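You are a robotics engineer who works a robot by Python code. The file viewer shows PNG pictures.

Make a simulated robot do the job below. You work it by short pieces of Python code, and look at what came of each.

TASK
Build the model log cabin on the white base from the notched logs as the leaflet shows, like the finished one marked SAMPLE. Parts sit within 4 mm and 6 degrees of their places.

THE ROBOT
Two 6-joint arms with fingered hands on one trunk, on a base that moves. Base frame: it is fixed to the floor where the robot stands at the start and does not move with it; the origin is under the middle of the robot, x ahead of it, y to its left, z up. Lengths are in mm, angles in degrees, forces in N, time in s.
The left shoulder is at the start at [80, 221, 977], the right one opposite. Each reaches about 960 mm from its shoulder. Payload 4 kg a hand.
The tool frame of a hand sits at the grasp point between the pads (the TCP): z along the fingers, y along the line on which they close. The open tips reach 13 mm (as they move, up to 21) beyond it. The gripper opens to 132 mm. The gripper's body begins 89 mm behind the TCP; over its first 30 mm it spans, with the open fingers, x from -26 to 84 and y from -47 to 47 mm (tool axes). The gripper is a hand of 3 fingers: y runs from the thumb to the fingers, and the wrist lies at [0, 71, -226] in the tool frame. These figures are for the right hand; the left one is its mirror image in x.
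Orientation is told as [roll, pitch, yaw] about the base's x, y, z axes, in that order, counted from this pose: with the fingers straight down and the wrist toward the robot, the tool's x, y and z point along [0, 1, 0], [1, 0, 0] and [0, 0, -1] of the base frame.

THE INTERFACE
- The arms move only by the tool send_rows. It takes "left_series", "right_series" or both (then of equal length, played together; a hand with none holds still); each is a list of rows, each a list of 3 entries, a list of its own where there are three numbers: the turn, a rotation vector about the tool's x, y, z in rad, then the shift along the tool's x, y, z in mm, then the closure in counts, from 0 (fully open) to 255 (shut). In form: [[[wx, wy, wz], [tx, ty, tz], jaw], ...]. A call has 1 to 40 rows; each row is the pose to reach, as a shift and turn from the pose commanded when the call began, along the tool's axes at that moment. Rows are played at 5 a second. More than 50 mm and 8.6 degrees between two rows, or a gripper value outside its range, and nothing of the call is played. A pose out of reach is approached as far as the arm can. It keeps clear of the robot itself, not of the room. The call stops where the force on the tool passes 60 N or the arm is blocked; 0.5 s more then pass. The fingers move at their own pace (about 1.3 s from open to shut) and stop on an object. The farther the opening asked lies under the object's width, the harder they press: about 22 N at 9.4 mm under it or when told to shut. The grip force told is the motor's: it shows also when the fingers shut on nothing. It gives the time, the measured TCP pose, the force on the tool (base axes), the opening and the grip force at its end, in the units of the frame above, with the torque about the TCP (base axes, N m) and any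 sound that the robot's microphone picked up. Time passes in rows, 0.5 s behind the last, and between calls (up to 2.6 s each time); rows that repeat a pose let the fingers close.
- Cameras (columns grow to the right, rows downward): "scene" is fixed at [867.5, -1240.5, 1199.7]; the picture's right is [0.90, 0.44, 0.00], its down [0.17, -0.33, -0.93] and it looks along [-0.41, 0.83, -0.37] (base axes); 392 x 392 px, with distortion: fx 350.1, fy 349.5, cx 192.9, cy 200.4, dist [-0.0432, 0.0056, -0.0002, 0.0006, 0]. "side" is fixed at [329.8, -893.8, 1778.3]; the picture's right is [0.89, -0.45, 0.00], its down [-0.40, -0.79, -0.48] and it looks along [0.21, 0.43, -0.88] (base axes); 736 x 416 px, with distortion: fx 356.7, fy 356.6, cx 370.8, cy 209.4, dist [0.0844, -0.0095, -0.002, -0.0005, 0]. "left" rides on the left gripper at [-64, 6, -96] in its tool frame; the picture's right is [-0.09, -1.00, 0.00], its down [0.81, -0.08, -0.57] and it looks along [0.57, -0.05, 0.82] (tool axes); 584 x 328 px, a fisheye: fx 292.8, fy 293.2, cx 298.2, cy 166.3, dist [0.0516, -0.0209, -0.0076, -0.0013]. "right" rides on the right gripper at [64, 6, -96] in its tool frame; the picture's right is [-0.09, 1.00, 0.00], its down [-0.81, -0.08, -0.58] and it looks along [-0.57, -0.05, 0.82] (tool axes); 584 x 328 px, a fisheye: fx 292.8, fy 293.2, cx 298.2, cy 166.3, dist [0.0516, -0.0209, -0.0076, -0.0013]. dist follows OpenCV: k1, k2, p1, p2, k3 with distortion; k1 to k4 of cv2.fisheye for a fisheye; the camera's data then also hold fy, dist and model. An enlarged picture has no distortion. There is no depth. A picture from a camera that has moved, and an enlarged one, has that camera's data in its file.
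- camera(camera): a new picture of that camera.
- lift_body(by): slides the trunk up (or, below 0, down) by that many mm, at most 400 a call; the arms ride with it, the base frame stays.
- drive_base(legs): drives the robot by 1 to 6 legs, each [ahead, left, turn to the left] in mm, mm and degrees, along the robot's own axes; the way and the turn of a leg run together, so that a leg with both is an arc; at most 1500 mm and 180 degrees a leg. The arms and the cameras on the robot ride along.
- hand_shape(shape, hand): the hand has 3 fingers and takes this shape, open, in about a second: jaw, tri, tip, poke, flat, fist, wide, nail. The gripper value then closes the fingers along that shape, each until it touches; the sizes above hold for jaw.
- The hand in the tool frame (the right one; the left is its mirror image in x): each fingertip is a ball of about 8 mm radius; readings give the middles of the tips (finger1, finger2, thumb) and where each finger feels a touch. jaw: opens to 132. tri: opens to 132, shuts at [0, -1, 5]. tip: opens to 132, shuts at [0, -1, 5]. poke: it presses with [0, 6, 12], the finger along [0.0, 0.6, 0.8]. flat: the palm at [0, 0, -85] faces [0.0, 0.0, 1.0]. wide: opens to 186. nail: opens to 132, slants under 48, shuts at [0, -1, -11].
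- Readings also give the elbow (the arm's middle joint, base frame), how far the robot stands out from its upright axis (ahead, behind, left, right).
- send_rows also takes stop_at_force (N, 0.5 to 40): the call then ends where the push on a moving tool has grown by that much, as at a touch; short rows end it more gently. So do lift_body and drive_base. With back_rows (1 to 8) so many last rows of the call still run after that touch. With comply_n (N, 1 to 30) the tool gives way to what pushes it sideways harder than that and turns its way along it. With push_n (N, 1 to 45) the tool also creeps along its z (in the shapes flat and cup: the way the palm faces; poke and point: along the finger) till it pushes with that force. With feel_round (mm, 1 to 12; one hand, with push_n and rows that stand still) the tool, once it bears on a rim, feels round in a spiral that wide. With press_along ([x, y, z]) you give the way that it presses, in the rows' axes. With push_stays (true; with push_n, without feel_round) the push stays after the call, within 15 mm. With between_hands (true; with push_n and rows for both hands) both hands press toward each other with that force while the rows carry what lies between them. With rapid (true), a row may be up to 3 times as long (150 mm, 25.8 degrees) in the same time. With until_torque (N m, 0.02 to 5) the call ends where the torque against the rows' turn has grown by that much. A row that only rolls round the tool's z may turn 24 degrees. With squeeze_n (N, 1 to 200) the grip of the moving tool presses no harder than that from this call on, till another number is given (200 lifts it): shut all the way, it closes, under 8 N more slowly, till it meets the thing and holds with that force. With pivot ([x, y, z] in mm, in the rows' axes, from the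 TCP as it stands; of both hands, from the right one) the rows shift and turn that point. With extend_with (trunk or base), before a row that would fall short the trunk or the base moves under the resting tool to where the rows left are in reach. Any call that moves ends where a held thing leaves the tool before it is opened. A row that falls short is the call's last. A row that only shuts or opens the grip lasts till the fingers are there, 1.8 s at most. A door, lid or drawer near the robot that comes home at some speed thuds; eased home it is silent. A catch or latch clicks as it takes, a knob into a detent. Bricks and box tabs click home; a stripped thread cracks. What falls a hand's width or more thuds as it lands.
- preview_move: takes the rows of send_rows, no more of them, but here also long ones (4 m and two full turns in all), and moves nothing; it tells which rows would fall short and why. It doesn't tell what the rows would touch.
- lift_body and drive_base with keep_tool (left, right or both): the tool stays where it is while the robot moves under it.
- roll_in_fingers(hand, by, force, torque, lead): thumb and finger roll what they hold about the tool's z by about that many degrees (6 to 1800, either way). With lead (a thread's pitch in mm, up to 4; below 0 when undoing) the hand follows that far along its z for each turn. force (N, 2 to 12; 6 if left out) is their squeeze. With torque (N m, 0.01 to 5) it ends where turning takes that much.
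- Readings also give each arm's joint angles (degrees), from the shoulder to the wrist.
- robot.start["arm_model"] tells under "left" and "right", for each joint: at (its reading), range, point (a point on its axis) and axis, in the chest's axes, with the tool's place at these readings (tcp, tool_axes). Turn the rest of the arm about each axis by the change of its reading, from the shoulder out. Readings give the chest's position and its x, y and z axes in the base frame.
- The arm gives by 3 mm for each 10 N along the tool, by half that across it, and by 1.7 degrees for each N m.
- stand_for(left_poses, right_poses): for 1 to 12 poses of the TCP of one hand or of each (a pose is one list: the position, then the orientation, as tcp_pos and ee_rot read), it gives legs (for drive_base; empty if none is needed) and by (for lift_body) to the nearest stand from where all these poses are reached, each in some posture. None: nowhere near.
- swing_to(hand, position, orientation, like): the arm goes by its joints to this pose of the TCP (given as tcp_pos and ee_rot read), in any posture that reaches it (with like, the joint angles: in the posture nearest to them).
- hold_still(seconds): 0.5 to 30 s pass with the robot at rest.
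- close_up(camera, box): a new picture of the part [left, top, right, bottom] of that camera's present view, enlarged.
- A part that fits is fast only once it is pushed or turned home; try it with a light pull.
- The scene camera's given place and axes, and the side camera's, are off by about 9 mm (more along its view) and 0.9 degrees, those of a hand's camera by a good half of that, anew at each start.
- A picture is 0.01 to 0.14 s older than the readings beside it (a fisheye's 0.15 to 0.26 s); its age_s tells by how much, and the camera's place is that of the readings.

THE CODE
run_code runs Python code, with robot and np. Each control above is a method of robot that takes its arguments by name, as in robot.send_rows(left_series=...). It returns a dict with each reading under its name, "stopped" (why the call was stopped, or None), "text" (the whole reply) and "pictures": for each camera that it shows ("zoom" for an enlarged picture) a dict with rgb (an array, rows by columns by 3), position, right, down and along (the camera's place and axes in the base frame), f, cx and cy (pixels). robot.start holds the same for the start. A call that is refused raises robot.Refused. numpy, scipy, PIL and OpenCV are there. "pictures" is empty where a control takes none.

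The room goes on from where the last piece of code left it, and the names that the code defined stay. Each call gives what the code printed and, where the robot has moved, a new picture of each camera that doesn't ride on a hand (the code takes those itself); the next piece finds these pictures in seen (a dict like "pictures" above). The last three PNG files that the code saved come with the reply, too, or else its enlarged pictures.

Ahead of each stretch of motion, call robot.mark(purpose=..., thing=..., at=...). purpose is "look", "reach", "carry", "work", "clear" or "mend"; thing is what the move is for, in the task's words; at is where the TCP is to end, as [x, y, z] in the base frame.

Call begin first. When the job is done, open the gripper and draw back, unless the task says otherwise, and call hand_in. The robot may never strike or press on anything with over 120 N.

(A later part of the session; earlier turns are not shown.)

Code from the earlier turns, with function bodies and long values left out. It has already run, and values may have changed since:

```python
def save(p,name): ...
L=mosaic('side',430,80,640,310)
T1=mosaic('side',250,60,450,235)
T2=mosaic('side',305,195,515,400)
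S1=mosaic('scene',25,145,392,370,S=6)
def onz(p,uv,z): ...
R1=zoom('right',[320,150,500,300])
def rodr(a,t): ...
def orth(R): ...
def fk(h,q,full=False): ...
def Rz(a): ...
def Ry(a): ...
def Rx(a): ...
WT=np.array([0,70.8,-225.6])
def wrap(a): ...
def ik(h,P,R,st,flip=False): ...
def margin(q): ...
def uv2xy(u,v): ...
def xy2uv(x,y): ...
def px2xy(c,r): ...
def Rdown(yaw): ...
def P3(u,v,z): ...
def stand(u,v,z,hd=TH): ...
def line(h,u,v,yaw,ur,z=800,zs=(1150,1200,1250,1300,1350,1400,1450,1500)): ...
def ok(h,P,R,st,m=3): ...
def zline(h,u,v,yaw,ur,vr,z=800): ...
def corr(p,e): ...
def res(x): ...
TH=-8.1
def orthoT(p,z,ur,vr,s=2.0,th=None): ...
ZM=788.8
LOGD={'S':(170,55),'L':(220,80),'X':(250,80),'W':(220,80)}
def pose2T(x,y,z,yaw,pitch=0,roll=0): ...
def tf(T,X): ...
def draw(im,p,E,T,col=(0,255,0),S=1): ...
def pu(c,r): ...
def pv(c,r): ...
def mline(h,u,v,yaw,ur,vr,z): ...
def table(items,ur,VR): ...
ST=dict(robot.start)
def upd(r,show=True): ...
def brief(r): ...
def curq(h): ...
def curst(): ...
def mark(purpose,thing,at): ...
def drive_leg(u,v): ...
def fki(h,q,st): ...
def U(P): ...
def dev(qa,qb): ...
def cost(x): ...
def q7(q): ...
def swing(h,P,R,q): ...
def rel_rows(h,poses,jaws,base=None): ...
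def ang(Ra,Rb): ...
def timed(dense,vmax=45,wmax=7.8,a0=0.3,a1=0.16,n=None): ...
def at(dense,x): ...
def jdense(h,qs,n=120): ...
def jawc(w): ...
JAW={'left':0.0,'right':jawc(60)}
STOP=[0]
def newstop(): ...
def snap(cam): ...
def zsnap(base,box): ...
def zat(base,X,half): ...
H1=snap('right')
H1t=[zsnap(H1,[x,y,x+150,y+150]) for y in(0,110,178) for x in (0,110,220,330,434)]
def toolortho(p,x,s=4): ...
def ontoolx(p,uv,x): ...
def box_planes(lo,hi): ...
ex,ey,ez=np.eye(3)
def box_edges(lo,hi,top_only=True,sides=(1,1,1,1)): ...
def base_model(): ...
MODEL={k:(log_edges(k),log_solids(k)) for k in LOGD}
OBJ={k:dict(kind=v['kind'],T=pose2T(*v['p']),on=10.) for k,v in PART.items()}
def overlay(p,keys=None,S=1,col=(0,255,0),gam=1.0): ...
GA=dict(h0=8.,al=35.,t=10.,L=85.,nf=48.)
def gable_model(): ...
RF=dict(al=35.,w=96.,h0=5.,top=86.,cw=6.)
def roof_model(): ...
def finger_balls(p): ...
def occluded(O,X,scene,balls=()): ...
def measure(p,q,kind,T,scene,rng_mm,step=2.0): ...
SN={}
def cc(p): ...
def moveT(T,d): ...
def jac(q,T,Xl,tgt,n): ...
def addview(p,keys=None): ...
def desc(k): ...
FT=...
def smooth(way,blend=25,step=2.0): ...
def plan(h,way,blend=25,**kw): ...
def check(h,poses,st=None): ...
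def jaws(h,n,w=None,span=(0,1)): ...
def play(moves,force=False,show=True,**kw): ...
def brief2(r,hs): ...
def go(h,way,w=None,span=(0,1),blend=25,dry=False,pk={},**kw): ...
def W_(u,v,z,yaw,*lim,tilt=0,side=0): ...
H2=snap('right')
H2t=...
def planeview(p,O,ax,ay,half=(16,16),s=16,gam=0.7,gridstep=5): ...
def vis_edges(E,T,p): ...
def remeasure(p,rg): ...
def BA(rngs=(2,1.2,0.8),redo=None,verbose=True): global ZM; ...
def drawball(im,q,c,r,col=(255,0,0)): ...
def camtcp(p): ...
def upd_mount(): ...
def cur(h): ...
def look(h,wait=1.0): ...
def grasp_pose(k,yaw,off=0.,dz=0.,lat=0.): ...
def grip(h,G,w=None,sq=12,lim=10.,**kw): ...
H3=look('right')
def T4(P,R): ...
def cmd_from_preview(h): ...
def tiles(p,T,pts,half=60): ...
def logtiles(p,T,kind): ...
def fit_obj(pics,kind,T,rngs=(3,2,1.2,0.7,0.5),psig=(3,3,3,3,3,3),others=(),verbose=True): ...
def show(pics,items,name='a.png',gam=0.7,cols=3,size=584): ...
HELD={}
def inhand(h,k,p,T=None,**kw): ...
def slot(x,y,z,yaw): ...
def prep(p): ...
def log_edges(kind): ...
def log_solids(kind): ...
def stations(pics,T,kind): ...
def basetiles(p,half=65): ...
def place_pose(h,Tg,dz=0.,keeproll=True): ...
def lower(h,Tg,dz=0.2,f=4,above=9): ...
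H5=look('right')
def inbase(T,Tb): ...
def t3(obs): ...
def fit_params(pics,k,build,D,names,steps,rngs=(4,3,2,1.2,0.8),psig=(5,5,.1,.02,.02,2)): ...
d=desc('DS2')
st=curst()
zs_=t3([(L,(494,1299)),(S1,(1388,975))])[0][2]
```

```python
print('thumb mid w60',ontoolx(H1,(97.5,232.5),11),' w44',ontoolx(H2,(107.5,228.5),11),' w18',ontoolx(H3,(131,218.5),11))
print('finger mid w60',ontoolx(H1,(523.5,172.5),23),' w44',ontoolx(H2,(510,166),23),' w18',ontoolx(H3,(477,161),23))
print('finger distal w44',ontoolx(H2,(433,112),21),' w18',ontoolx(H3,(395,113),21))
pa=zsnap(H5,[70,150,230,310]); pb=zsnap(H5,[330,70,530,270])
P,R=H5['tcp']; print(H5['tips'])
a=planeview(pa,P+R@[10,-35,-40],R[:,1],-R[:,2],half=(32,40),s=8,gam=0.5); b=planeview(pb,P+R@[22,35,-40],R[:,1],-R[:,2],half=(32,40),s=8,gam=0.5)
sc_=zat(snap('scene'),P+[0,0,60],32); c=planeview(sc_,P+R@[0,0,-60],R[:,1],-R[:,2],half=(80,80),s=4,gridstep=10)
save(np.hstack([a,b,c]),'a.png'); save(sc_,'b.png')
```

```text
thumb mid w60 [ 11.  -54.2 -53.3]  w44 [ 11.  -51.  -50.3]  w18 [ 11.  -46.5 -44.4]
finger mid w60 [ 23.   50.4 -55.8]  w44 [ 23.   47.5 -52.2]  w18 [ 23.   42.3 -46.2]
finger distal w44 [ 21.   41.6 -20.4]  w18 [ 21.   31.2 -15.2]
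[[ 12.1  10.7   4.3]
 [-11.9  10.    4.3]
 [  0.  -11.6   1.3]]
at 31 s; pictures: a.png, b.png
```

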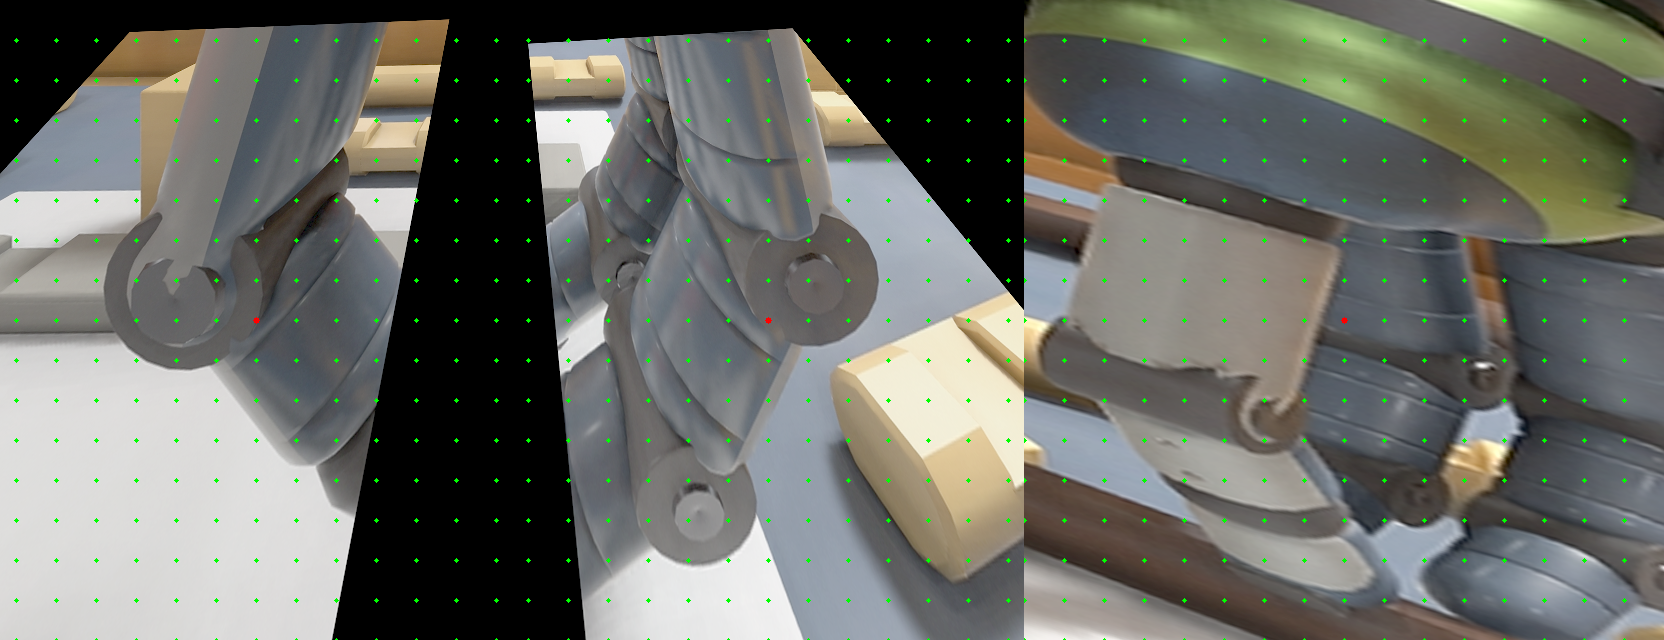

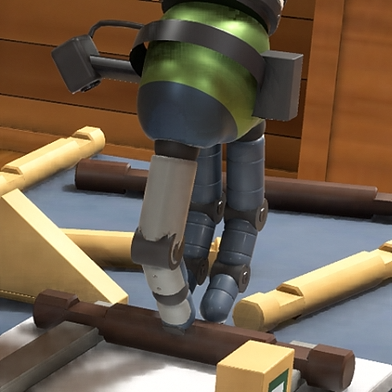

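```python
def finger_chain(w):
    t=w/2+7.6+max(0,w-44)*0.02; out=[]
    kf=(np.interp(t,[10,14.3,28.7,38,74],[40.5,42.3,47.5,50.4,62]),np.interp(t,[10,14.3,28.7,38,74],[-44.5,-46,-52,-56,-57]))
    df=(np.interp(t,[10,14.3,28.7,38,74],[26,31.2,41.6,48,74]),np.interp(t,[10,14.3,28.7,38,74],[-16,-15.2,-20.4,-23,-22]))
    for x in(12,-12): out.append([((x,t-0.7,5),7.5),((x,df[0],df[1]),9),((x,kf[0],kf[1]),10),((x,29,-100),12)])
    out.append([((0,-t-1,4),8),((0,-df[0]-2,df[1]),9.5),((0,-kf[0]-4,kf[1]+2),11),((0,-31,-98),13)])
    return out
def hand_balls(h,w):
    s=1 if h=='right' else -1; B=[]
    for ch in finger_chain(w):
        for (a,ra),(b,rb) in zip(ch[:-1],ch[1:]):
            for f in np.linspace(0,1,6)[:-1]: B.append((*(np.array(a)*(1-f)+np.array(b)*f),ra*(1-f)+rb*f))
    B+=[(0,y,-115,30) for y in(-18,0,18)]+[(0,0,-135,46),(64*s,6,-104,17),(48*s,6,-116,14),(0,26,-172,48),(0,48,-199,50),(0,71,-226,62)]
    return np.array(B,float)
def finger_balls(p):
    w=(p['tips'][:2,1].mean()-p['tips'][2,1])-15.5; P,R=p['tcp']
    return [(R@b[:3]+P,b[3]+2) for b in hand_balls(p['cam'],w)[:45]]
A_=lambda *a: np.array(a,float)
nl=A_(-250,0,160)/np.hypot(250,160)
MODEL['room']=([],[box_planes((865,-800,600),(1300,72,859)),box_planes((874,-235,859),(1075,28,1045)),
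   [(nl,nl@A_(866,0,870)),(ey,-290),(-ey,725),(ez,1135),(-ez,-859),(ex,1200)],box_planes((876,-235,859),(880,-100,900))])
ROOMT=pose2T(0,0,0,TH)
MODEL['chim']=([],[box_planes((-30,-10,-10),(30,10,10))])
OBJ['chim']=dict(kind='chim',T=pose2T(*P3(664,-365,ZM+8),TH+83),on=None,skip=True)
def part_pts(kind):
    if kind in LOGD:
        hh=LOGD[kind][0]/2-9; return np.array([(x,0,0,10.5) for x in np.linspace(-hh,hh,24)])
    if kind=='G': return np.array([(x,y,z,0.5) for x in np.linspace(-85,85,18) for y in(-10,10) for z in(0,10+(85-max(abs(x),12))*0.7)])
    if kind=='roof': return np.array([(x,y,(98-abs(y))*0.7+3,3) for x in np.linspace(-123,123,9) for y in np.linspace(-96,96,13)])
    return np.array([(x,0,0,10) for x in(-22,-10,0,10,22)])
def clearance(h,poses,ws,ignore=(),sub=4,quiet=False,other=None):
    res={}; D=[cur(h)]+list(poses); ws=[ws]*len(poses) if np.isscalar(ws) else list(ws); ws=[ws[0]]+ws; st=curst()
    scene=[(k,o['kind'],o['T']) for k,o in OBJ.items() if o.get('live',True) and k not in ignore]+[('room','room',ROOMT)]
    for x in np.arange(0,len(D)-1+1e-6,1/sub):
        P,R=at(D,x); B=hand_balls(h,np.interp(x,np.arange(len(D)),ws)); sets=[('hand',B[:,:3]@R.T+P,B[:,3])]
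        s=ik(h,P,R,st)
        if s is not None: sets.append(('arm',np.linspace(s[1],s[2],7),np.linspace(70,55,7)))
        if h in HELD:
            pp=part_pts(OBJ[HELD[h][0]]['kind']); sets.append(('held',tf(T4(P,R)@HELD[h][1],pp[:,:3]),pp[:,3]))
        for nm,X,rad in sets:
            for k,kind,T in scene:
                if kind!='room' and np.linalg.norm(X-T[:3,3],axis=1).min()>260: continue
                Xl=(X-T[:3,3])@T[:3,:3]; dm=1e9
                for S in MODEL[kind][1]:
                    N=np.array([n for n,_ in S]); c=np.array([c for _,c in S]); dd=Xl@N.T-c; d=dd.max(1)
                    if len(S)==6 and kind!='room' or kind=='room' and abs(N[0,2])<1e-6: d=np.where(d>0,np.sqrt((np.maximum(dd,0)**2).sum(1)),d)
                    dm=min(dm,(d-rad).min())
                if dm<res.get((nm,k),(1e9,))[0]: res[(nm,k)]=(dm,x)
            if other is not None:
                dm=(np.linalg.norm(X[:,None]-other[None,:,:3],axis=2)-rad[:,None]-other[None,:,3]).min()
                if dm<res.get((nm,'other'),(1e9,))[0]: res[(nm,'other')]=(dm,x)
    out=sorted(res.items(),key=lambda kv:kv[1][0])[:5]
    if not quiet: print(' clear:',', '.join(f'{a}-{b} {d:.1f}@{x:.1f}' for (a,b),(d,x) in out if d<30))
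    return out
def widths(js): return [max(18,132*(1-j/255)) for j in js]
HELD.pop('right',None); JAW['right']=jawc(12)
P=U(cur('right')[0])
way=[W_(P[0],P[1],850,90,15),W_(560,-330,925,58),W_(445,-560,915,12),W_(453,-618,878,1.7)]
ps=plan('right',way,blend=50); check('right',ps); js=jaws('right',len(ps),36,(0,0.12)); clearance('right',ps,widths(js));
```

```text
right: 19 rows, min margin -0.3 at row 13, last 7.6, min elbow 49, max joint step 8
 clear: hand-DS1_ 3.5@0.0, hand-base 13.5@0.0, hand-roof 24.6@14.2
at 31 s; pictures: none, as the robot has not moved
```

```python
way=[W_(P[0],P[1],850,90,15),W_(560,-330,915,64),W_(440,-560,905,20),W_(453,-618,878,1.7)]
ps=plan('right',way,blend=50); check('right',ps); js=jaws('right',len(ps),36,(0,0.12)); clearance('right',ps,widths(js))
G=grasp_pose('DS2',2,off=24)
mark('reach','short dark log',G[0])
r=play({'right':(ps,js)})
if not r['stopped']:
    r=upd(robot.lift_body(by=-48),False); newstop(); brief2(r,['right'])
H6=look('right')
def scenetiles(p,keys,half=60):
    out=[]
    for k in keys:
        kind=OBJ[k]['kind']
        out+=logtiles(p,OBJ[k]['T'],kind) if kind in LOGD else []
    return out
H6t=scenetiles(H6,['DS2','DX3'])+[zsnap(H6,b) for b in([380,0,584,204],[0,60,200,260])]
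for p in H6t: addview(p)
BA((3,2,1.2,0.8),redo=H6t,verbose=True); print(desc('DS2'))
save(overlay(H6,['DS2','DX3','roof','LL2','DX2'],S=2),'a.png')
```

```text
right: 20 rows, min margin 4.9 at row 14, last 7.6, min elbow 49, max joint step 7
 clear: hand-DS1_ 3.2@0.0, hand-base 13.5@0.0, hand-roof 16.1@13.5
t=35.8 stopped=None chest z 1462.2
 r uvz=[ 451.6 -616.9  876.2] rpy=[0.3 0.  2. ] F=[0.6, 0.0, 0.5] w=36.6 g=0.1 q=[  51.8   33.7   51.3  -32.9 -108.3  -58. ]
 right joints allow a turn about the tool's z of: [20.0, -110.0]
t=37.0 stopped=None chest z 1413.9
 r uvz=[ 452.3 -617.7  826.3] rpy=[0.3 0.  2. ] F=[-0.6, -1.0, -1.3] w=36.6 g=0.2 q=[  51.8   33.8   51.   -32.8 -108.   -57.9]
right by camera [ 451.   -618.37  828.43] [0.35 0.11 1.92] minus reading [-1.26 -0.63  2.13]
ZM 790.74 +- 1.58 median mm {'side': 0.1, 'scene': 0.16, 'right': 0.1}
side [-1.76 -9.42  2.16  0.02 -0.14  0.72] [0.93 0.99 1.43 0.02 0.04 0.07]
scene [-2.41  7.64  7.03  0.74 -0.68 -0.15] [1.52 1.49 0.72 0.01 0.07 0.03]
right [-1.63  2.93  2.32  0.21  0.44  0.15] [0.46 0.98 1.34 0.05 0.06 0.08]
left [0. 0. 0. 0. 0. 0.] [3.  3.  5.  0.3 0.3 0.3]
(1, 'right') [ 0.08 -0.54  0.34  0.08 -0.04  0.03]
(0, 'right') [-0.48  0.11  0.06 -0.    0.    0.01]
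(2, 'right') [ 0.01  0.49  0.02 -0.03 -0.03 -0.04]
(7, 'right') [ 0.32  0.05 -0.39 -0.02  0.11  0.01]
base [ 640.64 -189.21  802.71   -0.25] [0.41 0.59 1.58 0.02 0.02 0.08]
[ 452.6 -594.7  800.8  -88.4]
at 37 s; pictures: scene, side, a.png
```

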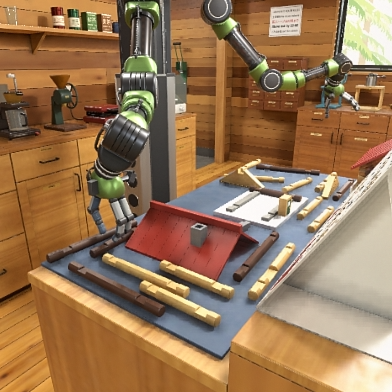

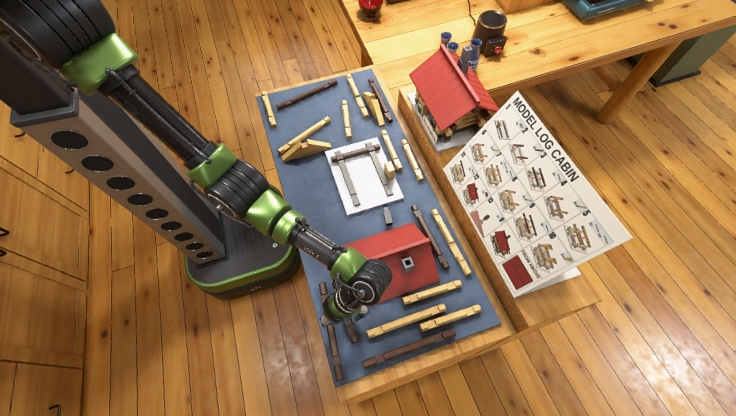

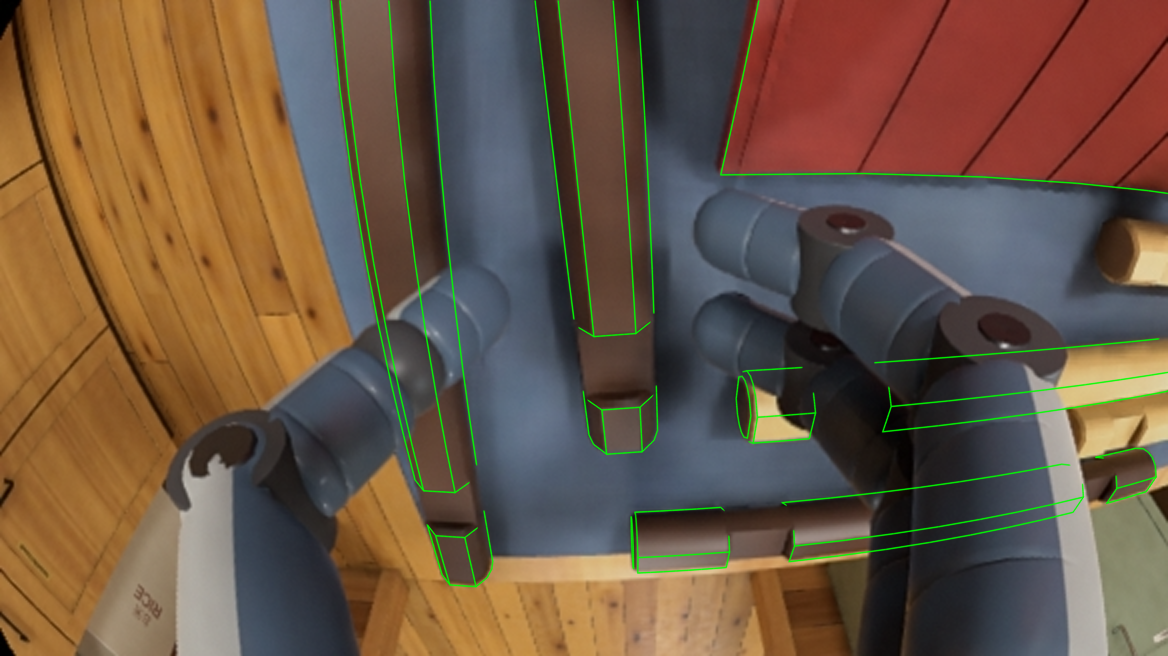

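```python
def local(k,p,pics=None,psig=(2,2,1,.1,.1,1),rngs=(3,2,1.2,0.7,0.5)):
    """pose of part k as seen in this stop's pictures (frame of this stop's camera reading)"""
    key=(p['stop'],p['cam']); sv=SN.pop(key,None); kind=OBJ[k]['kind']
    pics=pics or logtiles(p,OBJ[k]['T'],kind)
    T=fit_obj(pics,kind,OBJ[k]['T'],rngs=rngs,psig=psig,others=[(o['kind'],o['T']) for j,o in OBJ.items() if j!=k and o.get('live',True)])
    if sv is not None: SN[key]=sv
    return T,pics
def grasp_pose(T,yaw,off=0.,dz=0.,lat=0.):
    a=desc(T)[3]+90; a+=180*round((yaw-a)/180); R=Rdown(a+TH)
    return tf(T,[off,0,0])+[0,0,dz]+R[:,1]*(1.0+lat),R
T,_=local('DS2',H6,H6t[:3])
G=grasp_pose(T,2,off=22,dz=0); print(U(G[0]))
way=[(G[0]+[0,0,7],G[1],6.),(G[0]+[0,0,-2.5],G[1],1.0)]
ps=plan('right',way,blend=2,a0=0.8,a1=0.8); check('right',ps); js=jaws('right',len(ps),30,(0,0.25)); clearance('right',ps,widths(js))
r=play({'right':(ps,js)},stop_at_force=2.5); print(ST['right_fingertips'])
H7=look('right'); print(U(cmd_from_preview('right')))
T7,pics=local('DS2',H7); print('log in tool',(np.linalg.inv(T4(*H7['tcp']))@T7)[:3,3])
save(overlay(H7,['DS2','roof'],S=2),'a.png')
```

```text
fit S n 140 med 0.02 change [ 0.01 -0.57 -0.32  0.01 -0.03 -0.05] sd [0.21 0.02 0.25 0.09 0.09 0.03]
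[ 453.7 -616.7  800.4]
right: 16 rows, min margin 8.4 at row 0, last 13.9, min elbow 38, max joint step 2
 clear: hand-roof -5.5@16.0, hand-DX3 -2.7@16.0, hand-DS2 4.5@4.5, hand-LL2 26.3@16.0
t=39.4 stopped=stopped in row 9 (right hand): the force on the tool changed by as much as was asked; the commanded pose now lies on the row's line, as far along as the tool got chest z 1413.8
 r uvz=[ 455.8 -615.7  806.5] rpy=[-0.1 -0.2  1.4] F=[-0.8, 0.4, 1.1] w=31.2 g=0.2 q=[  51.5   34.9   45.5  -31.8 -104.4  -54.5]
 right_touch: [[16.1, 27.6, 9.5], None, None]
 right joints allow a turn about the tool's z of: [230.0, -110.0]
 stopped in row 9 (right hand): the force on the tool changed by as much as was asked; the commanded pose now lies on the row's line, as far along as the tool got
[[12.3, 22.6, 4.8], [-12.4, 23.3, 5.0], [0.4, -23.9, 4.2]]
right by camera [ 455.97 -617.04  808.22] [-0.13 -0.2   1.44] minus reading [ 0.17 -1.32  1.72]
[ 455.1 -616.6  807. ]
 fit S n 141 med 0.02 change [ 0.45  2.2   1.07  0.01 -0.09  0.  ] sd [0.24 0.02 0.21 0.09 0.09 0.03]
log in tool [22.  -0.6  6.3]
at 40 s; pictures: scene, side, a.png
```

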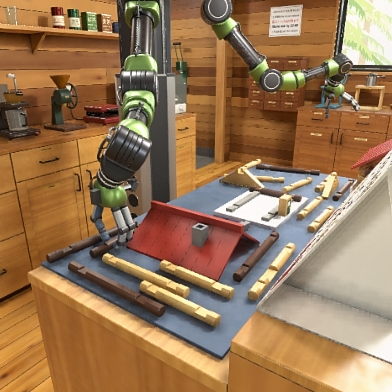

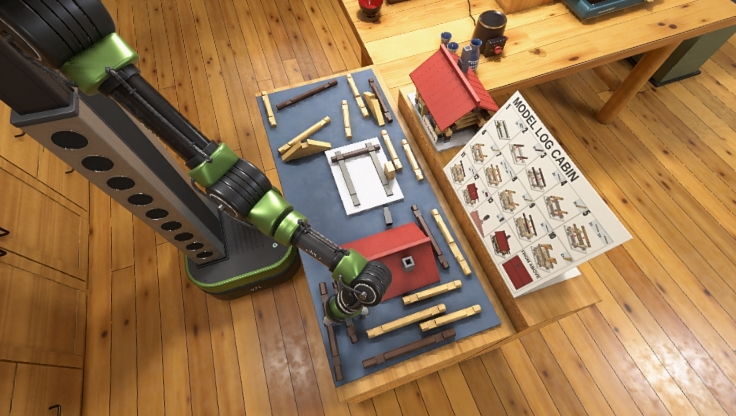

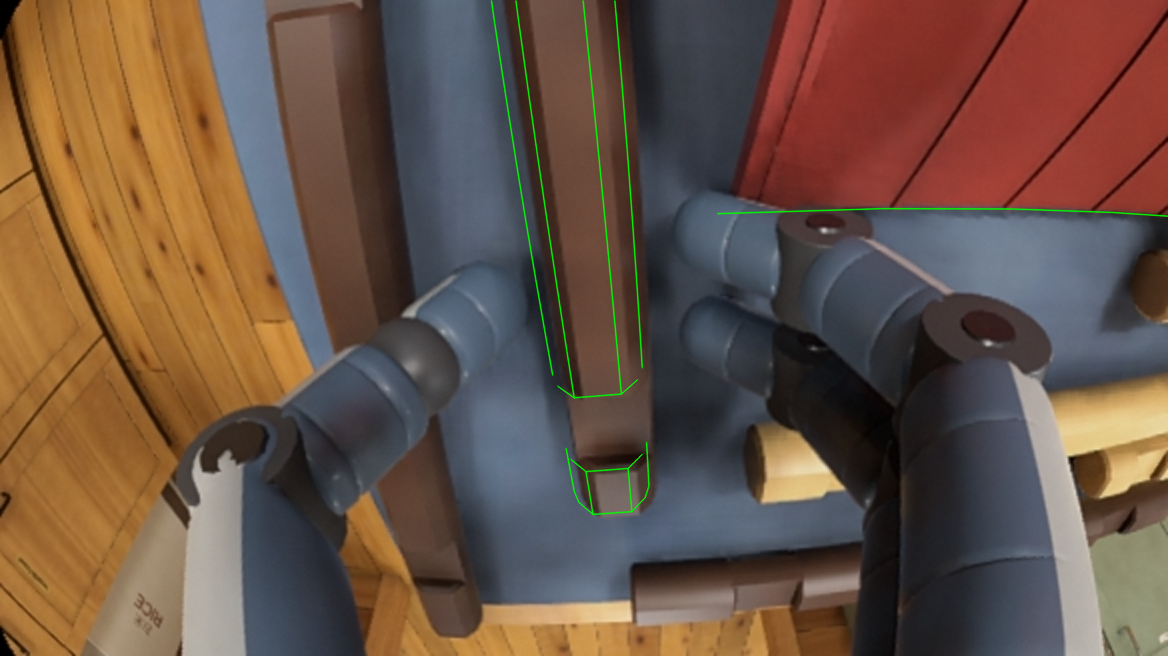

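```python
G=grasp_pose(T7,2,off=24,dz=0,lat=-3.0); print(U(G[0]))
P,R=cur('right')
ps=[(np.r_[G[0][:2],P[2]],G[1])]+[(G[0]+[0,0,z],G[1]) for z in np.arange(5,-2.1,-1.0)]
js=[jawc(26.5)]*len(ps)
r=play({'right':(ps,js)},stop_at_force=2.5); print(ST['right_fingertips'])
H7=look('right'); print(U(cmd_from_preview('right')))
T7,pics=local('DS2',H7); print('log in tool',(np.linalg.inv(T4(*H7['tcp']))@T7)[:3,3])
save(overlay(H7,['DS2','roof'],S=2),'a.png')
```

```text
[ 453.5 -619.1  801.9]
t=41.7 stopped=stopped in row 8 (right hand): the force on the tool changed by as much as was asked; the commanded pose now lies on the row's line, as far along as the tool got chest z 1413.8
 r uvz=[ 453.3 -618.4  802.4] rpy=[-0.1 -0.2  1.5] F=[0.2, 0.4, 0.5] w=26.7 g=0.0 q=[  51.8   35.2   44.4  -31.9 -103.5  -54.2]
 right joints allow a turn about the tool's z of: [230.0, -110.0]
 stopped in row 8 (right hand): the force on the tool changed by as much as was asked; the commanded pose now lies on the row's line, as far along as the tool got
[[11.4, 20.8, 4.8], [-11.6, 21.4, 4.9], [0.2, -22.2, 4.5]]
right by camera [ 452.02 -618.49  802.41] [-0.01 -0.12  1.42] minus reading [-1.24 -0.08  0.01]
[ 452.4 -618.7  802.1]
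 fit S n 140 med 0.02 change [-0.01  0.14 -0.63  0.02 -0.04 -0.02] sd [0.23 0.02 0.21 0.09 0.09 0.03]
log in tool [23.8  1.3  2.3]
at 42 s; pictures: scene, side, a.png
```

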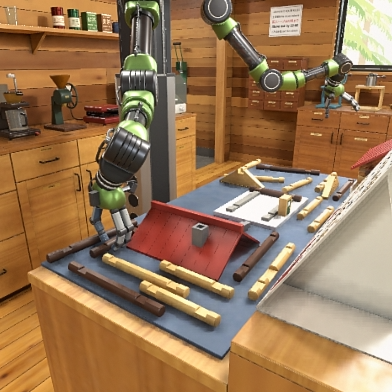

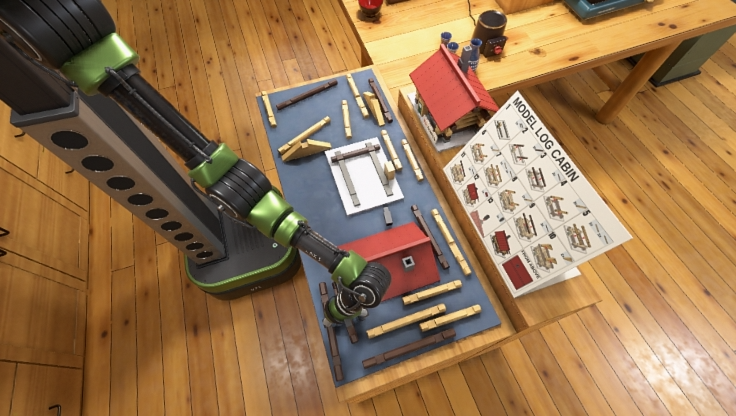

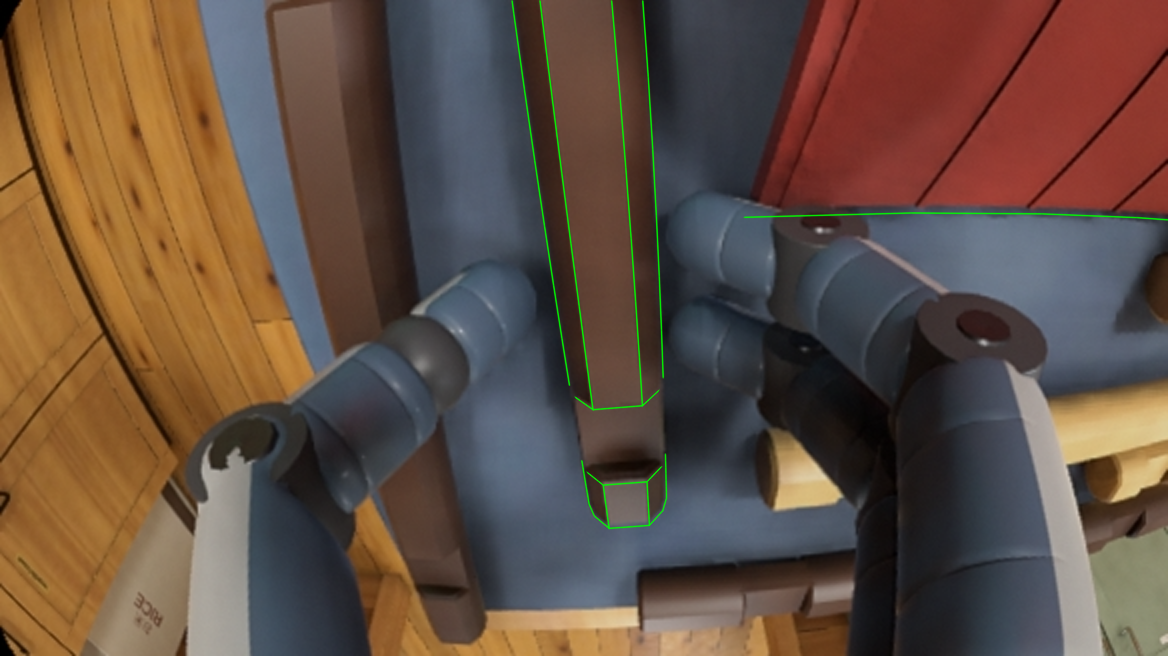

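```python
P,R=cur('right')
ps=[(P+R[:,1]*1.5+[0,0,0.3],R)]*2
r=play({'right':(ps,[jawc(23),255.])},squeeze_n=6); print(ST['right_fingertips'])
H8=look('right'); OBJ['DS2']['live']=False
T,pics=inhand('right','DS2',H8,T7,psig=(2,3,1,3,.3,2))
show(pics,[('S',T)],size=450)
```

```text
t=42.9 stopped=None chest z 1413.8
 r uvz=[ 454.4 -616.6  802.8] rpy=[-0.1 -0.2  1.5] F=[-0.1, 0.3, 1.2] w=17.3 g=6.7 q=[  51.6   35.5   43.8  -31.8 -103.4  -53.9]
 right_touch: [[11.5, 10.3, 6.0], [-11.8, 9.7, 5.2], [0.2, -10.1, 5.2]]
 right joints allow a turn about the tool's z of: [230.0, -110.0]
[[12.1, 16.0, 5.8], [-12.3, 16.9, 4.9], [-0.1, -16.8, 4.2]]
right by camera [ 454.17 -617.52  803.8 ] [-0.1  -0.14  1.46] minus reading [-0.25 -0.9   1.  ]
 fit S n 126 med 0.03 change [-0.35  0.89  1.35 -1.14 -0.17  0.26] sd [0.24 0.03 0.24 0.24 0.15 0.03]
 in hand: centre [23.2   0.08  2.28] axis [-57.3    0.41  -0.11] up [  0.12   1.25 -57.29]
at 43 s; pictures: scene, side, a.png
```

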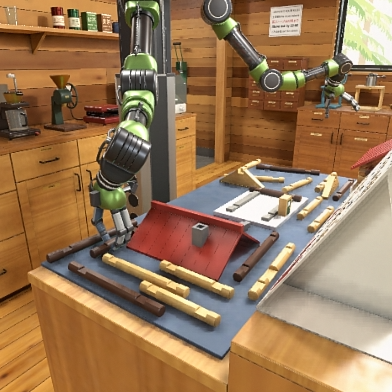

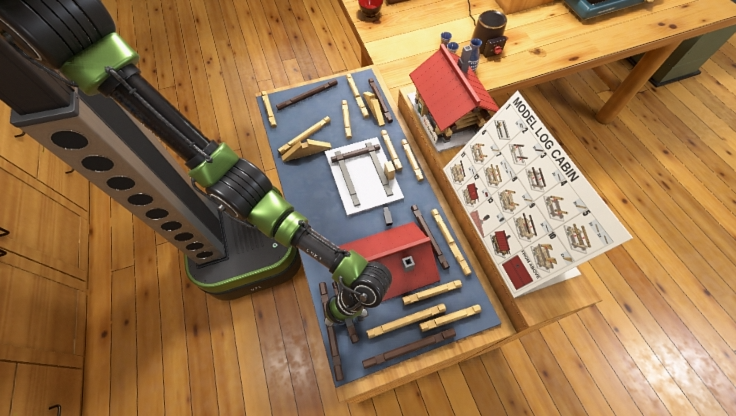

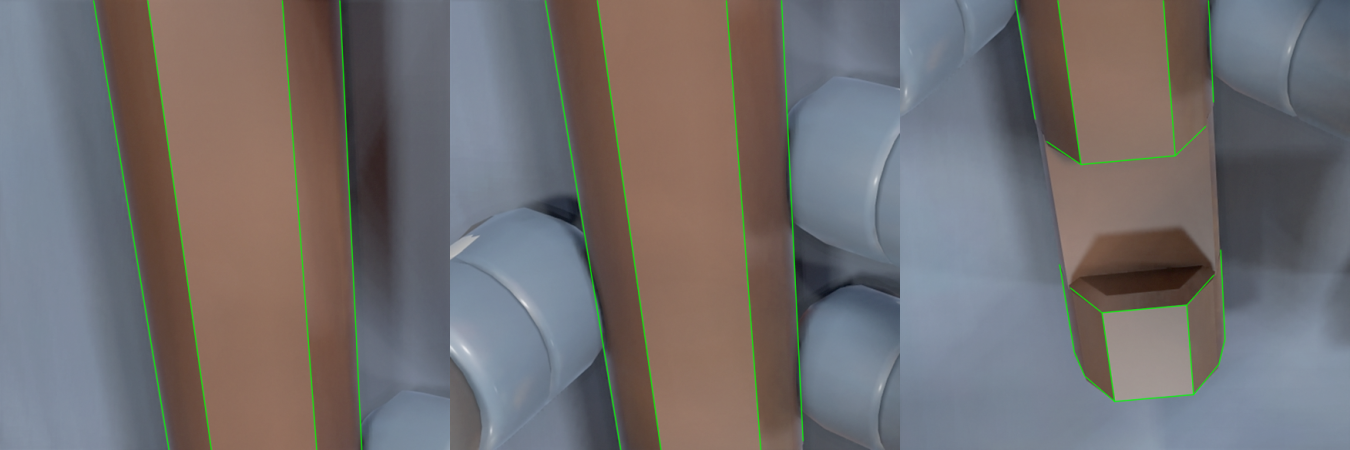

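```python
Tg=slot(0,-80,10.4,0); Pp=place_pose('right',Tg,20); P=U(cur('right')[0])
way=[W_(P[0]-3,P[1],830,2,15),W_(432,-520,858,14),W_(455,-385,872,48),W_(580,-290,868,86),Pp]
ps=plan('right',way,blend=50); check('right',ps); clearance('right',ps,19);
print(robot.preview_move(right_series=rel_rows('right',ps,[255]*len(ps)))['text'])
```

```text
right: 20 rows, min margin -1.1 at row 5, last 24.2, min elbow 41, max joint step 14
 clear: hand-roof -1.3@6.2, held-roof -1.1@7.8, hand-DX3 3.5@0.0, held-base 11.5@20.0, hand-base 12.9@20.0
right hand would fall short: row 6 (row 6: joint 5 at its end (1 is at the shoulder); short by 23.0 mm and 3.0 degrees; another posture of the arm reaches the last pose; with extend_with the robot looks for a place from which the rows are in reach)
right fingertips at the last pose, as now bent (base frame): [[608.0, -343.0, 829.0], [632.0, -346.0, 829.0], [615.0, -378.0, 830.0]]
at 43 s; pictures: scene, side
```

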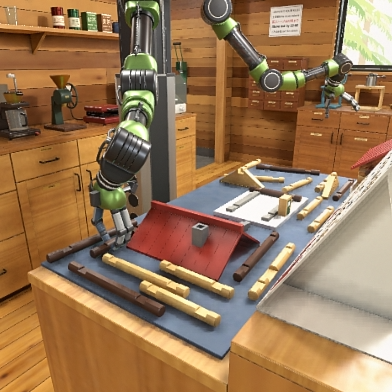

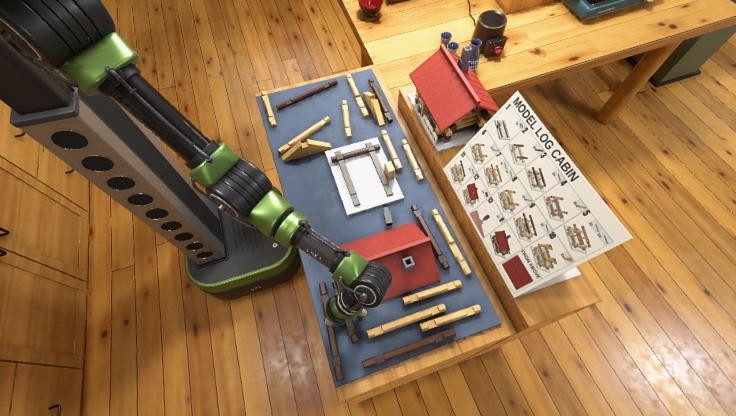

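```python
way=[W_(P[0]-2,P[1],832,2,15),W_(450,-600,890,30),W_(490,-510,918,56),W_(600,-330,900,86),Pp]
ps=plan('right',way,blend=45); m=check('right',ps); c=clearance('right',ps,19)
assert m>2 and c[0][1][0]>-1.5 and all(d>8 for _,(d,x) in c if x>1.5 and x<len(ps)-1)
mark('carry','short dark log',place_pose('right',Tg)[0])
r=play({'right':(ps,jaws('right',len(ps)))}); print(ST['right_fingertips'])
H9=look('right')
T,pics=inhand('right','DS2',H9,psig=(2,2,2,3,2,2)); bt=basetiles(H9)
def fitbase(p,T=None,kind=None,bt=None):
    bt=bt or basetiles(p)
    oth=[(o['kind'],o['T']) for j,o in OBJ.items() if j!='base' and o.get('live',True)]+([(kind,T)] if T is not None else [])
    return fit_obj(bt,'base',OBJ['base']['T'],psig=(2,2,2,.2,.2,.3),others=oth),bt
Tb,bt=fitbase(H9,T,'S',bt); inbase(T,Tb)
show(pics+bt[:5],[('S',T),('base',Tb)],cols=4,size=380)
```

```text
right: 21 rows, min margin 7.3 at row 3, last 24.2, min elbow 41, max joint step 9
 clear: hand-roof 1.2@0.0, hand-DX3 3.5@0.0, held-base 11.5@21.0, hand-base 12.9@21.0, held-roof 16.2@0.0
t=48.2 stopped=None chest z 1414.4
 r uvz=[ 661.8 -269.9  832.3] rpy=[ 0.2 -0.1 89.3] F=[-0.3, -0.5, -0.3] w=17.4 g=5.9 q=[  4.4  18.3  76.5 -39.8 -91.2 -96. ]
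 right_touch: [[10.9, 9.1, 6.0], [-12.0, 10.5, 4.7], [0.0, -9.3, 4.0]]
 right joints allow a turn about the tool's z of: [50.0, -70.0]
[[12.1, 16.0, 5.8], [-12.3, 16.9, 4.9], [-0.1, -16.8, 4.2]]
right by camera [ 661.   -270.02  833.99] [ 0.19 -0.08 89.3 ] minus reading [-0.84 -0.08  1.69]
 fit S n 112 med 0.02 change [-0.01  0.01  0.18 -0.64 -0.34  0.1 ] sd [0.25 0.03 0.26 0.25 0.17 0.03]
 in hand: centre [23.22  0.1   2.11] axis [-57.3    0.52  -0.44] up [  0.46   1.89 -57.27]
 fit base n 85 med 0.09 change [-1.15 -0.78  0.29  0.14 -0.21 -0.01] sd [0.12 0.15 0.18 0.08 0.09 0.07]
 in base frame [ -1.25 -79.6   29.12] yaw 0.08 pitch 0.06 roll -1.93
at 48 s; pictures: scene, side, a.png
```

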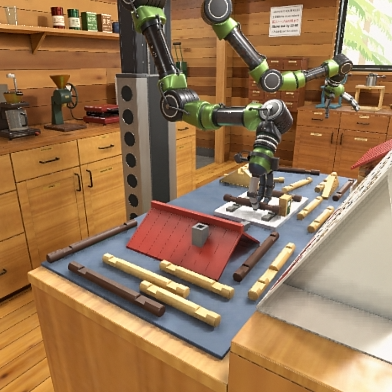

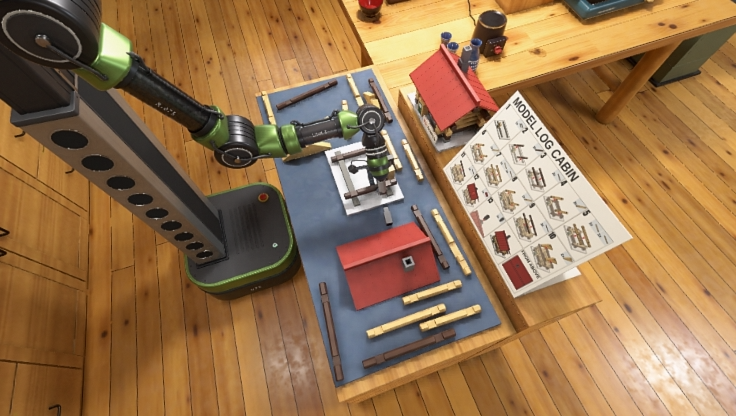

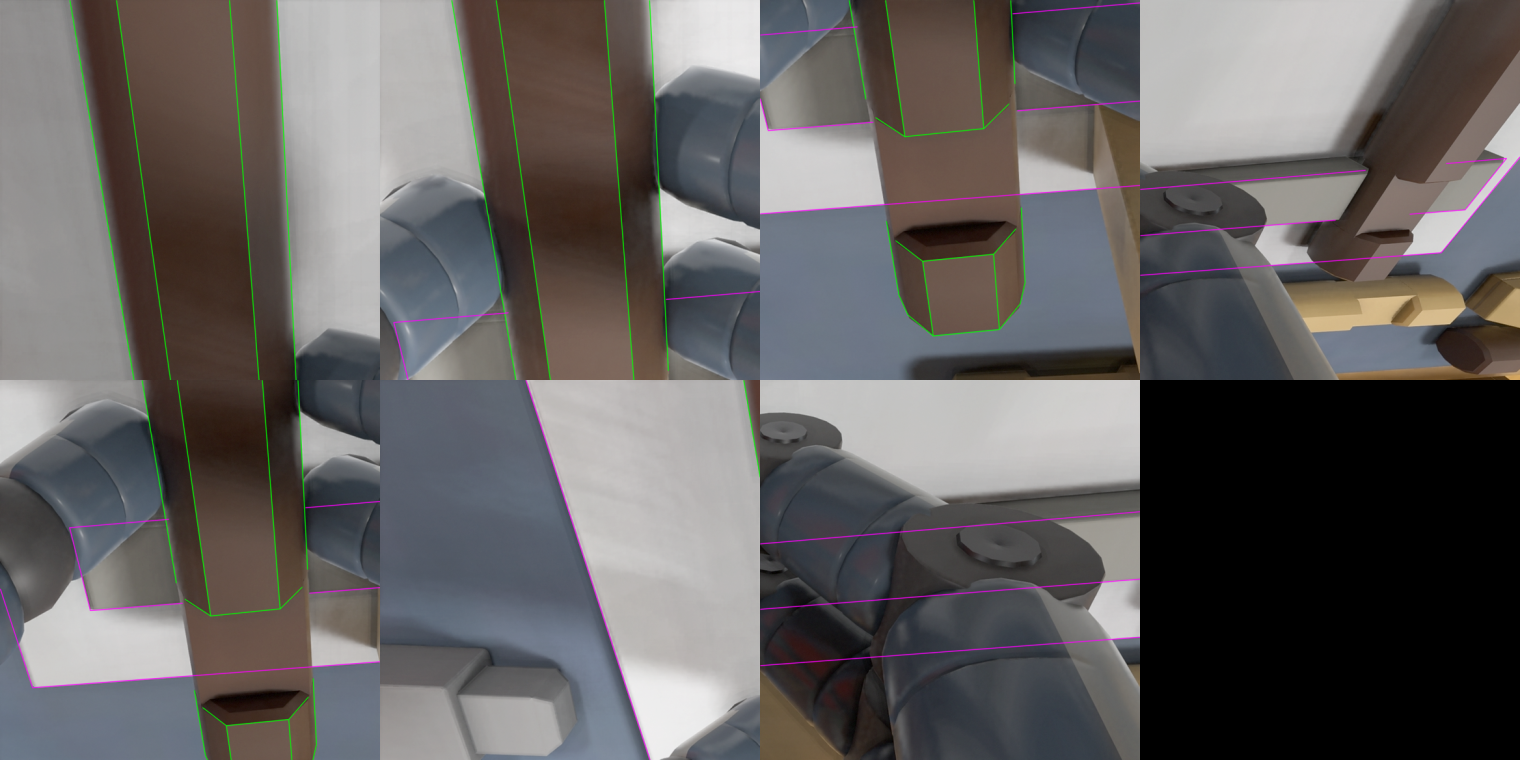

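```python
Tg=Tb@pose2T(0,-80,10.4,0)
r=lower('right',Tg,dz=0.0)
H10=look('right')
T,pics=inhand('right','DS2',H10,psig=(2,2,2,3,2,2)); Tb,bt=fitbase(H10,T,'S'); D=inbase(T,Tb)
show(pics,[('S',T),('base',Tb)],size=400)
```

```text
right: 7 rows, min margin 24.5 at row 0, last 26.8, min elbow 71, max joint step 1
goal [ 662.3 -270.4  815.2]
t=50.0 stopped=None chest z 1414.4
 r uvz=[ 664.7 -269.9  815. ] rpy=[ 0.2 -0.1 89.3] F=[0.0, 0.3, 0.2] w=17.3 g=6.7 q=[  4.4  18.8  72.7 -39.8 -88.8 -93.9]
 right_touch: [[10.2, 10.3, 5.0], [-11.2, 9.8, 6.0], [0.3, -9.7, 4.5]]
 right joints allow a turn about the tool's z of: [60.0, -70.0]
right by camera [ 664.17 -270.67  815.07] [ 0.29 -0.09 89.27] minus reading [-0.5  -0.73  0.07]
 fit S n 124 med 0.04 change [ 0.15  0.2  -0.28  0.24  0.07 -0.2 ] sd [0.25 0.03 0.27 0.25 0.18 0.03]
 in hand: centre [23.06  0.29  2.4 ] axis [-57.3    0.31  -0.38] up [  0.39   1.65 -57.28]
 fit base n 59 med 0.05 change [ 2.84 -0.81 -2.03 -0.08  0.41 -0.19] sd [0.3  0.21 0.39 0.09 0.1  0.08]
 in base frame [ -1.86 -80.09  11.95] yaw 0.02 pitch 0.51 roll -1.46
at 50 s; pictures: scene, side, a.png
```

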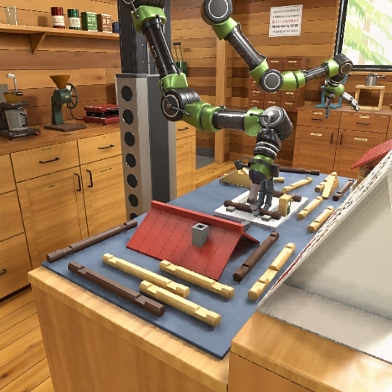

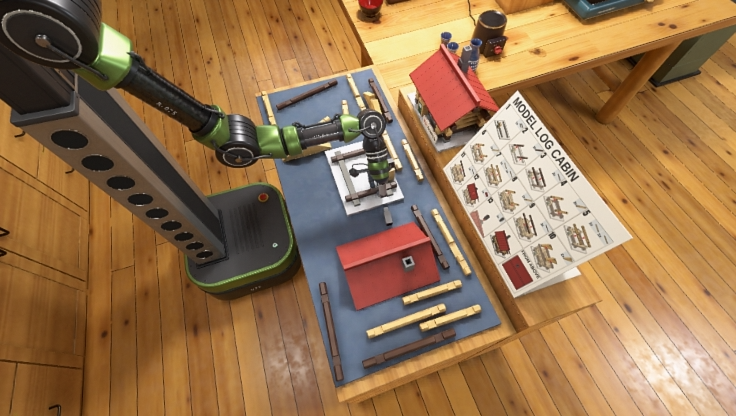

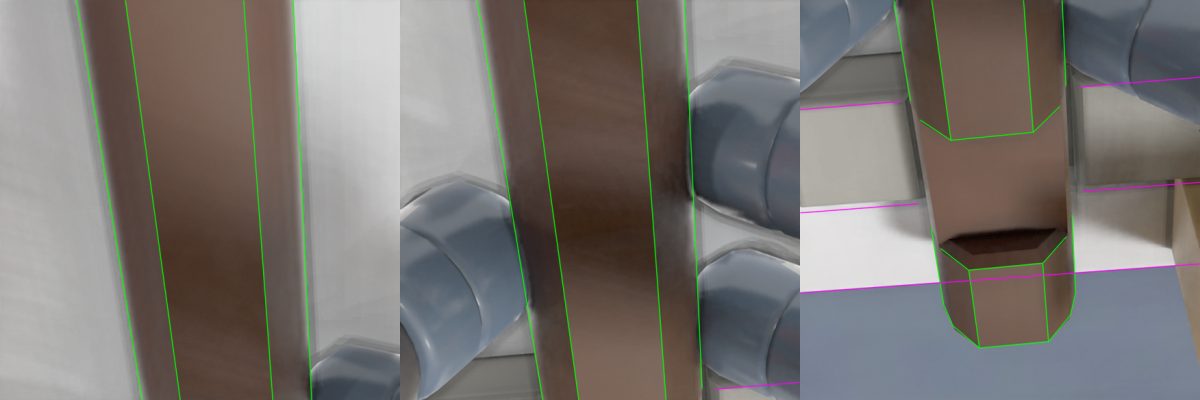

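```python
def robot_balls():
    out=[]
    for h in('left','right'):
        P,R=cur(h); B=hand_balls(h,ST[h+'_grip_width']); out+=[(R@b[:3]+P,b[3]+3) for b in B]
        E=np.array(ST[h+'_elbow']); Wc=P+R@WT; S=fki(h,[0]*6,curst())[2]+[0,0,375]
        out+=[(c,r) for c,r in zip(np.linspace(E,Wc,9),np.linspace(80,60,9))]+[(c,70) for c in np.linspace(S,E,7)]
    return out
_fb=finger_balls
def finger_balls(p): return p['balls'] if 'balls' in p else _fb(p)
def fixedtiles(T,kind,cams=('scene','side')):
    out=[]; B=robot_balls()
    for cam in cams:
        base=dict(robot.start['pictures'][cam]); base['cam']=cam; base['stop']=STOP[0]
        Lh={'G':85,'roof':125,'base':130,'chim':30}.get(kind) or LOGD[kind][0]/2
        pts=[(0,0,0)] if (cam=='side' or kind=='chim') else [(-Lh*0.55,0,0),(Lh*0.55,0,0)]
        if kind=='base' and cam=='scene': pts=[(x,y,0) for x in(-50,50) for y in(-70,70)]
        if kind in('G','roof'): pts=[(x,y,35) for x,y,z in pts]
        for p in tiles(base,T,pts,(33 if kind!='roof' else 50) if cam=='scene' else 62):
            p['balls']=B; p['tips']=None; out.append(p)
    return out
def live(excl=()): return [(o['kind'],o['T']) for j,o in OBJ.items() if j not in excl and o.get('live',True)]+[('room',ROOMT)]
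def fixedfit(kind,T,excl=(),psig=(3,3,3,1,1,1),rngs=(3,2,1.3,0.9,0.7),extra=(),**kw):
    ft=fixedtiles(T,kind); return fit_obj(ft,kind,T,rngs=rngs,psig=psig,others=live(excl)+list(extra),**kw),ft
Tf,ft=fixedfit('S',T); inbase(Tf,OBJ['base']['T'])
T1f,ft1=fixedfit('S',OBJ['DS1_']['T'],['DS1_'],extra=[('S',Tf)]); inbase(T1f,OBJ['base']['T'])
Tbf,_=fixedfit('base',OBJ['base']['T'],['base'],extra=[('S',Tf)])
show(ft+ft1,[('S',Tf),('S',T1f)],size=450)
```

```text
fit S n 415 med 0.17 change [-0.52  0.37  0.6   1.    0.03  0.05] sd [0.07 0.12 0.08 0.51 0.07 0.09]
 in base frame [  0.29 -80.49  10.64] yaw -0.12 pitch 0.07 roll -0.54
 fit S n 230 med 0.15 change [-0.75  0.03 -0.32  0.93 -0.17 -0.28] sd [0.11 0.21 0.17 0.58 0.18 0.2 ]
 in base frame [ 0.41 79.71 10.19] yaw -0.2 pitch 0.17 roll 0.72
 fit base n 704 med 0.29 change [ 0.16  0.49 -0.11 -0.04  0.08  0.01] sd [0.07 0.19 0.08 0.04 0.04 0.05]
at 50 s; pictures: a.png
```

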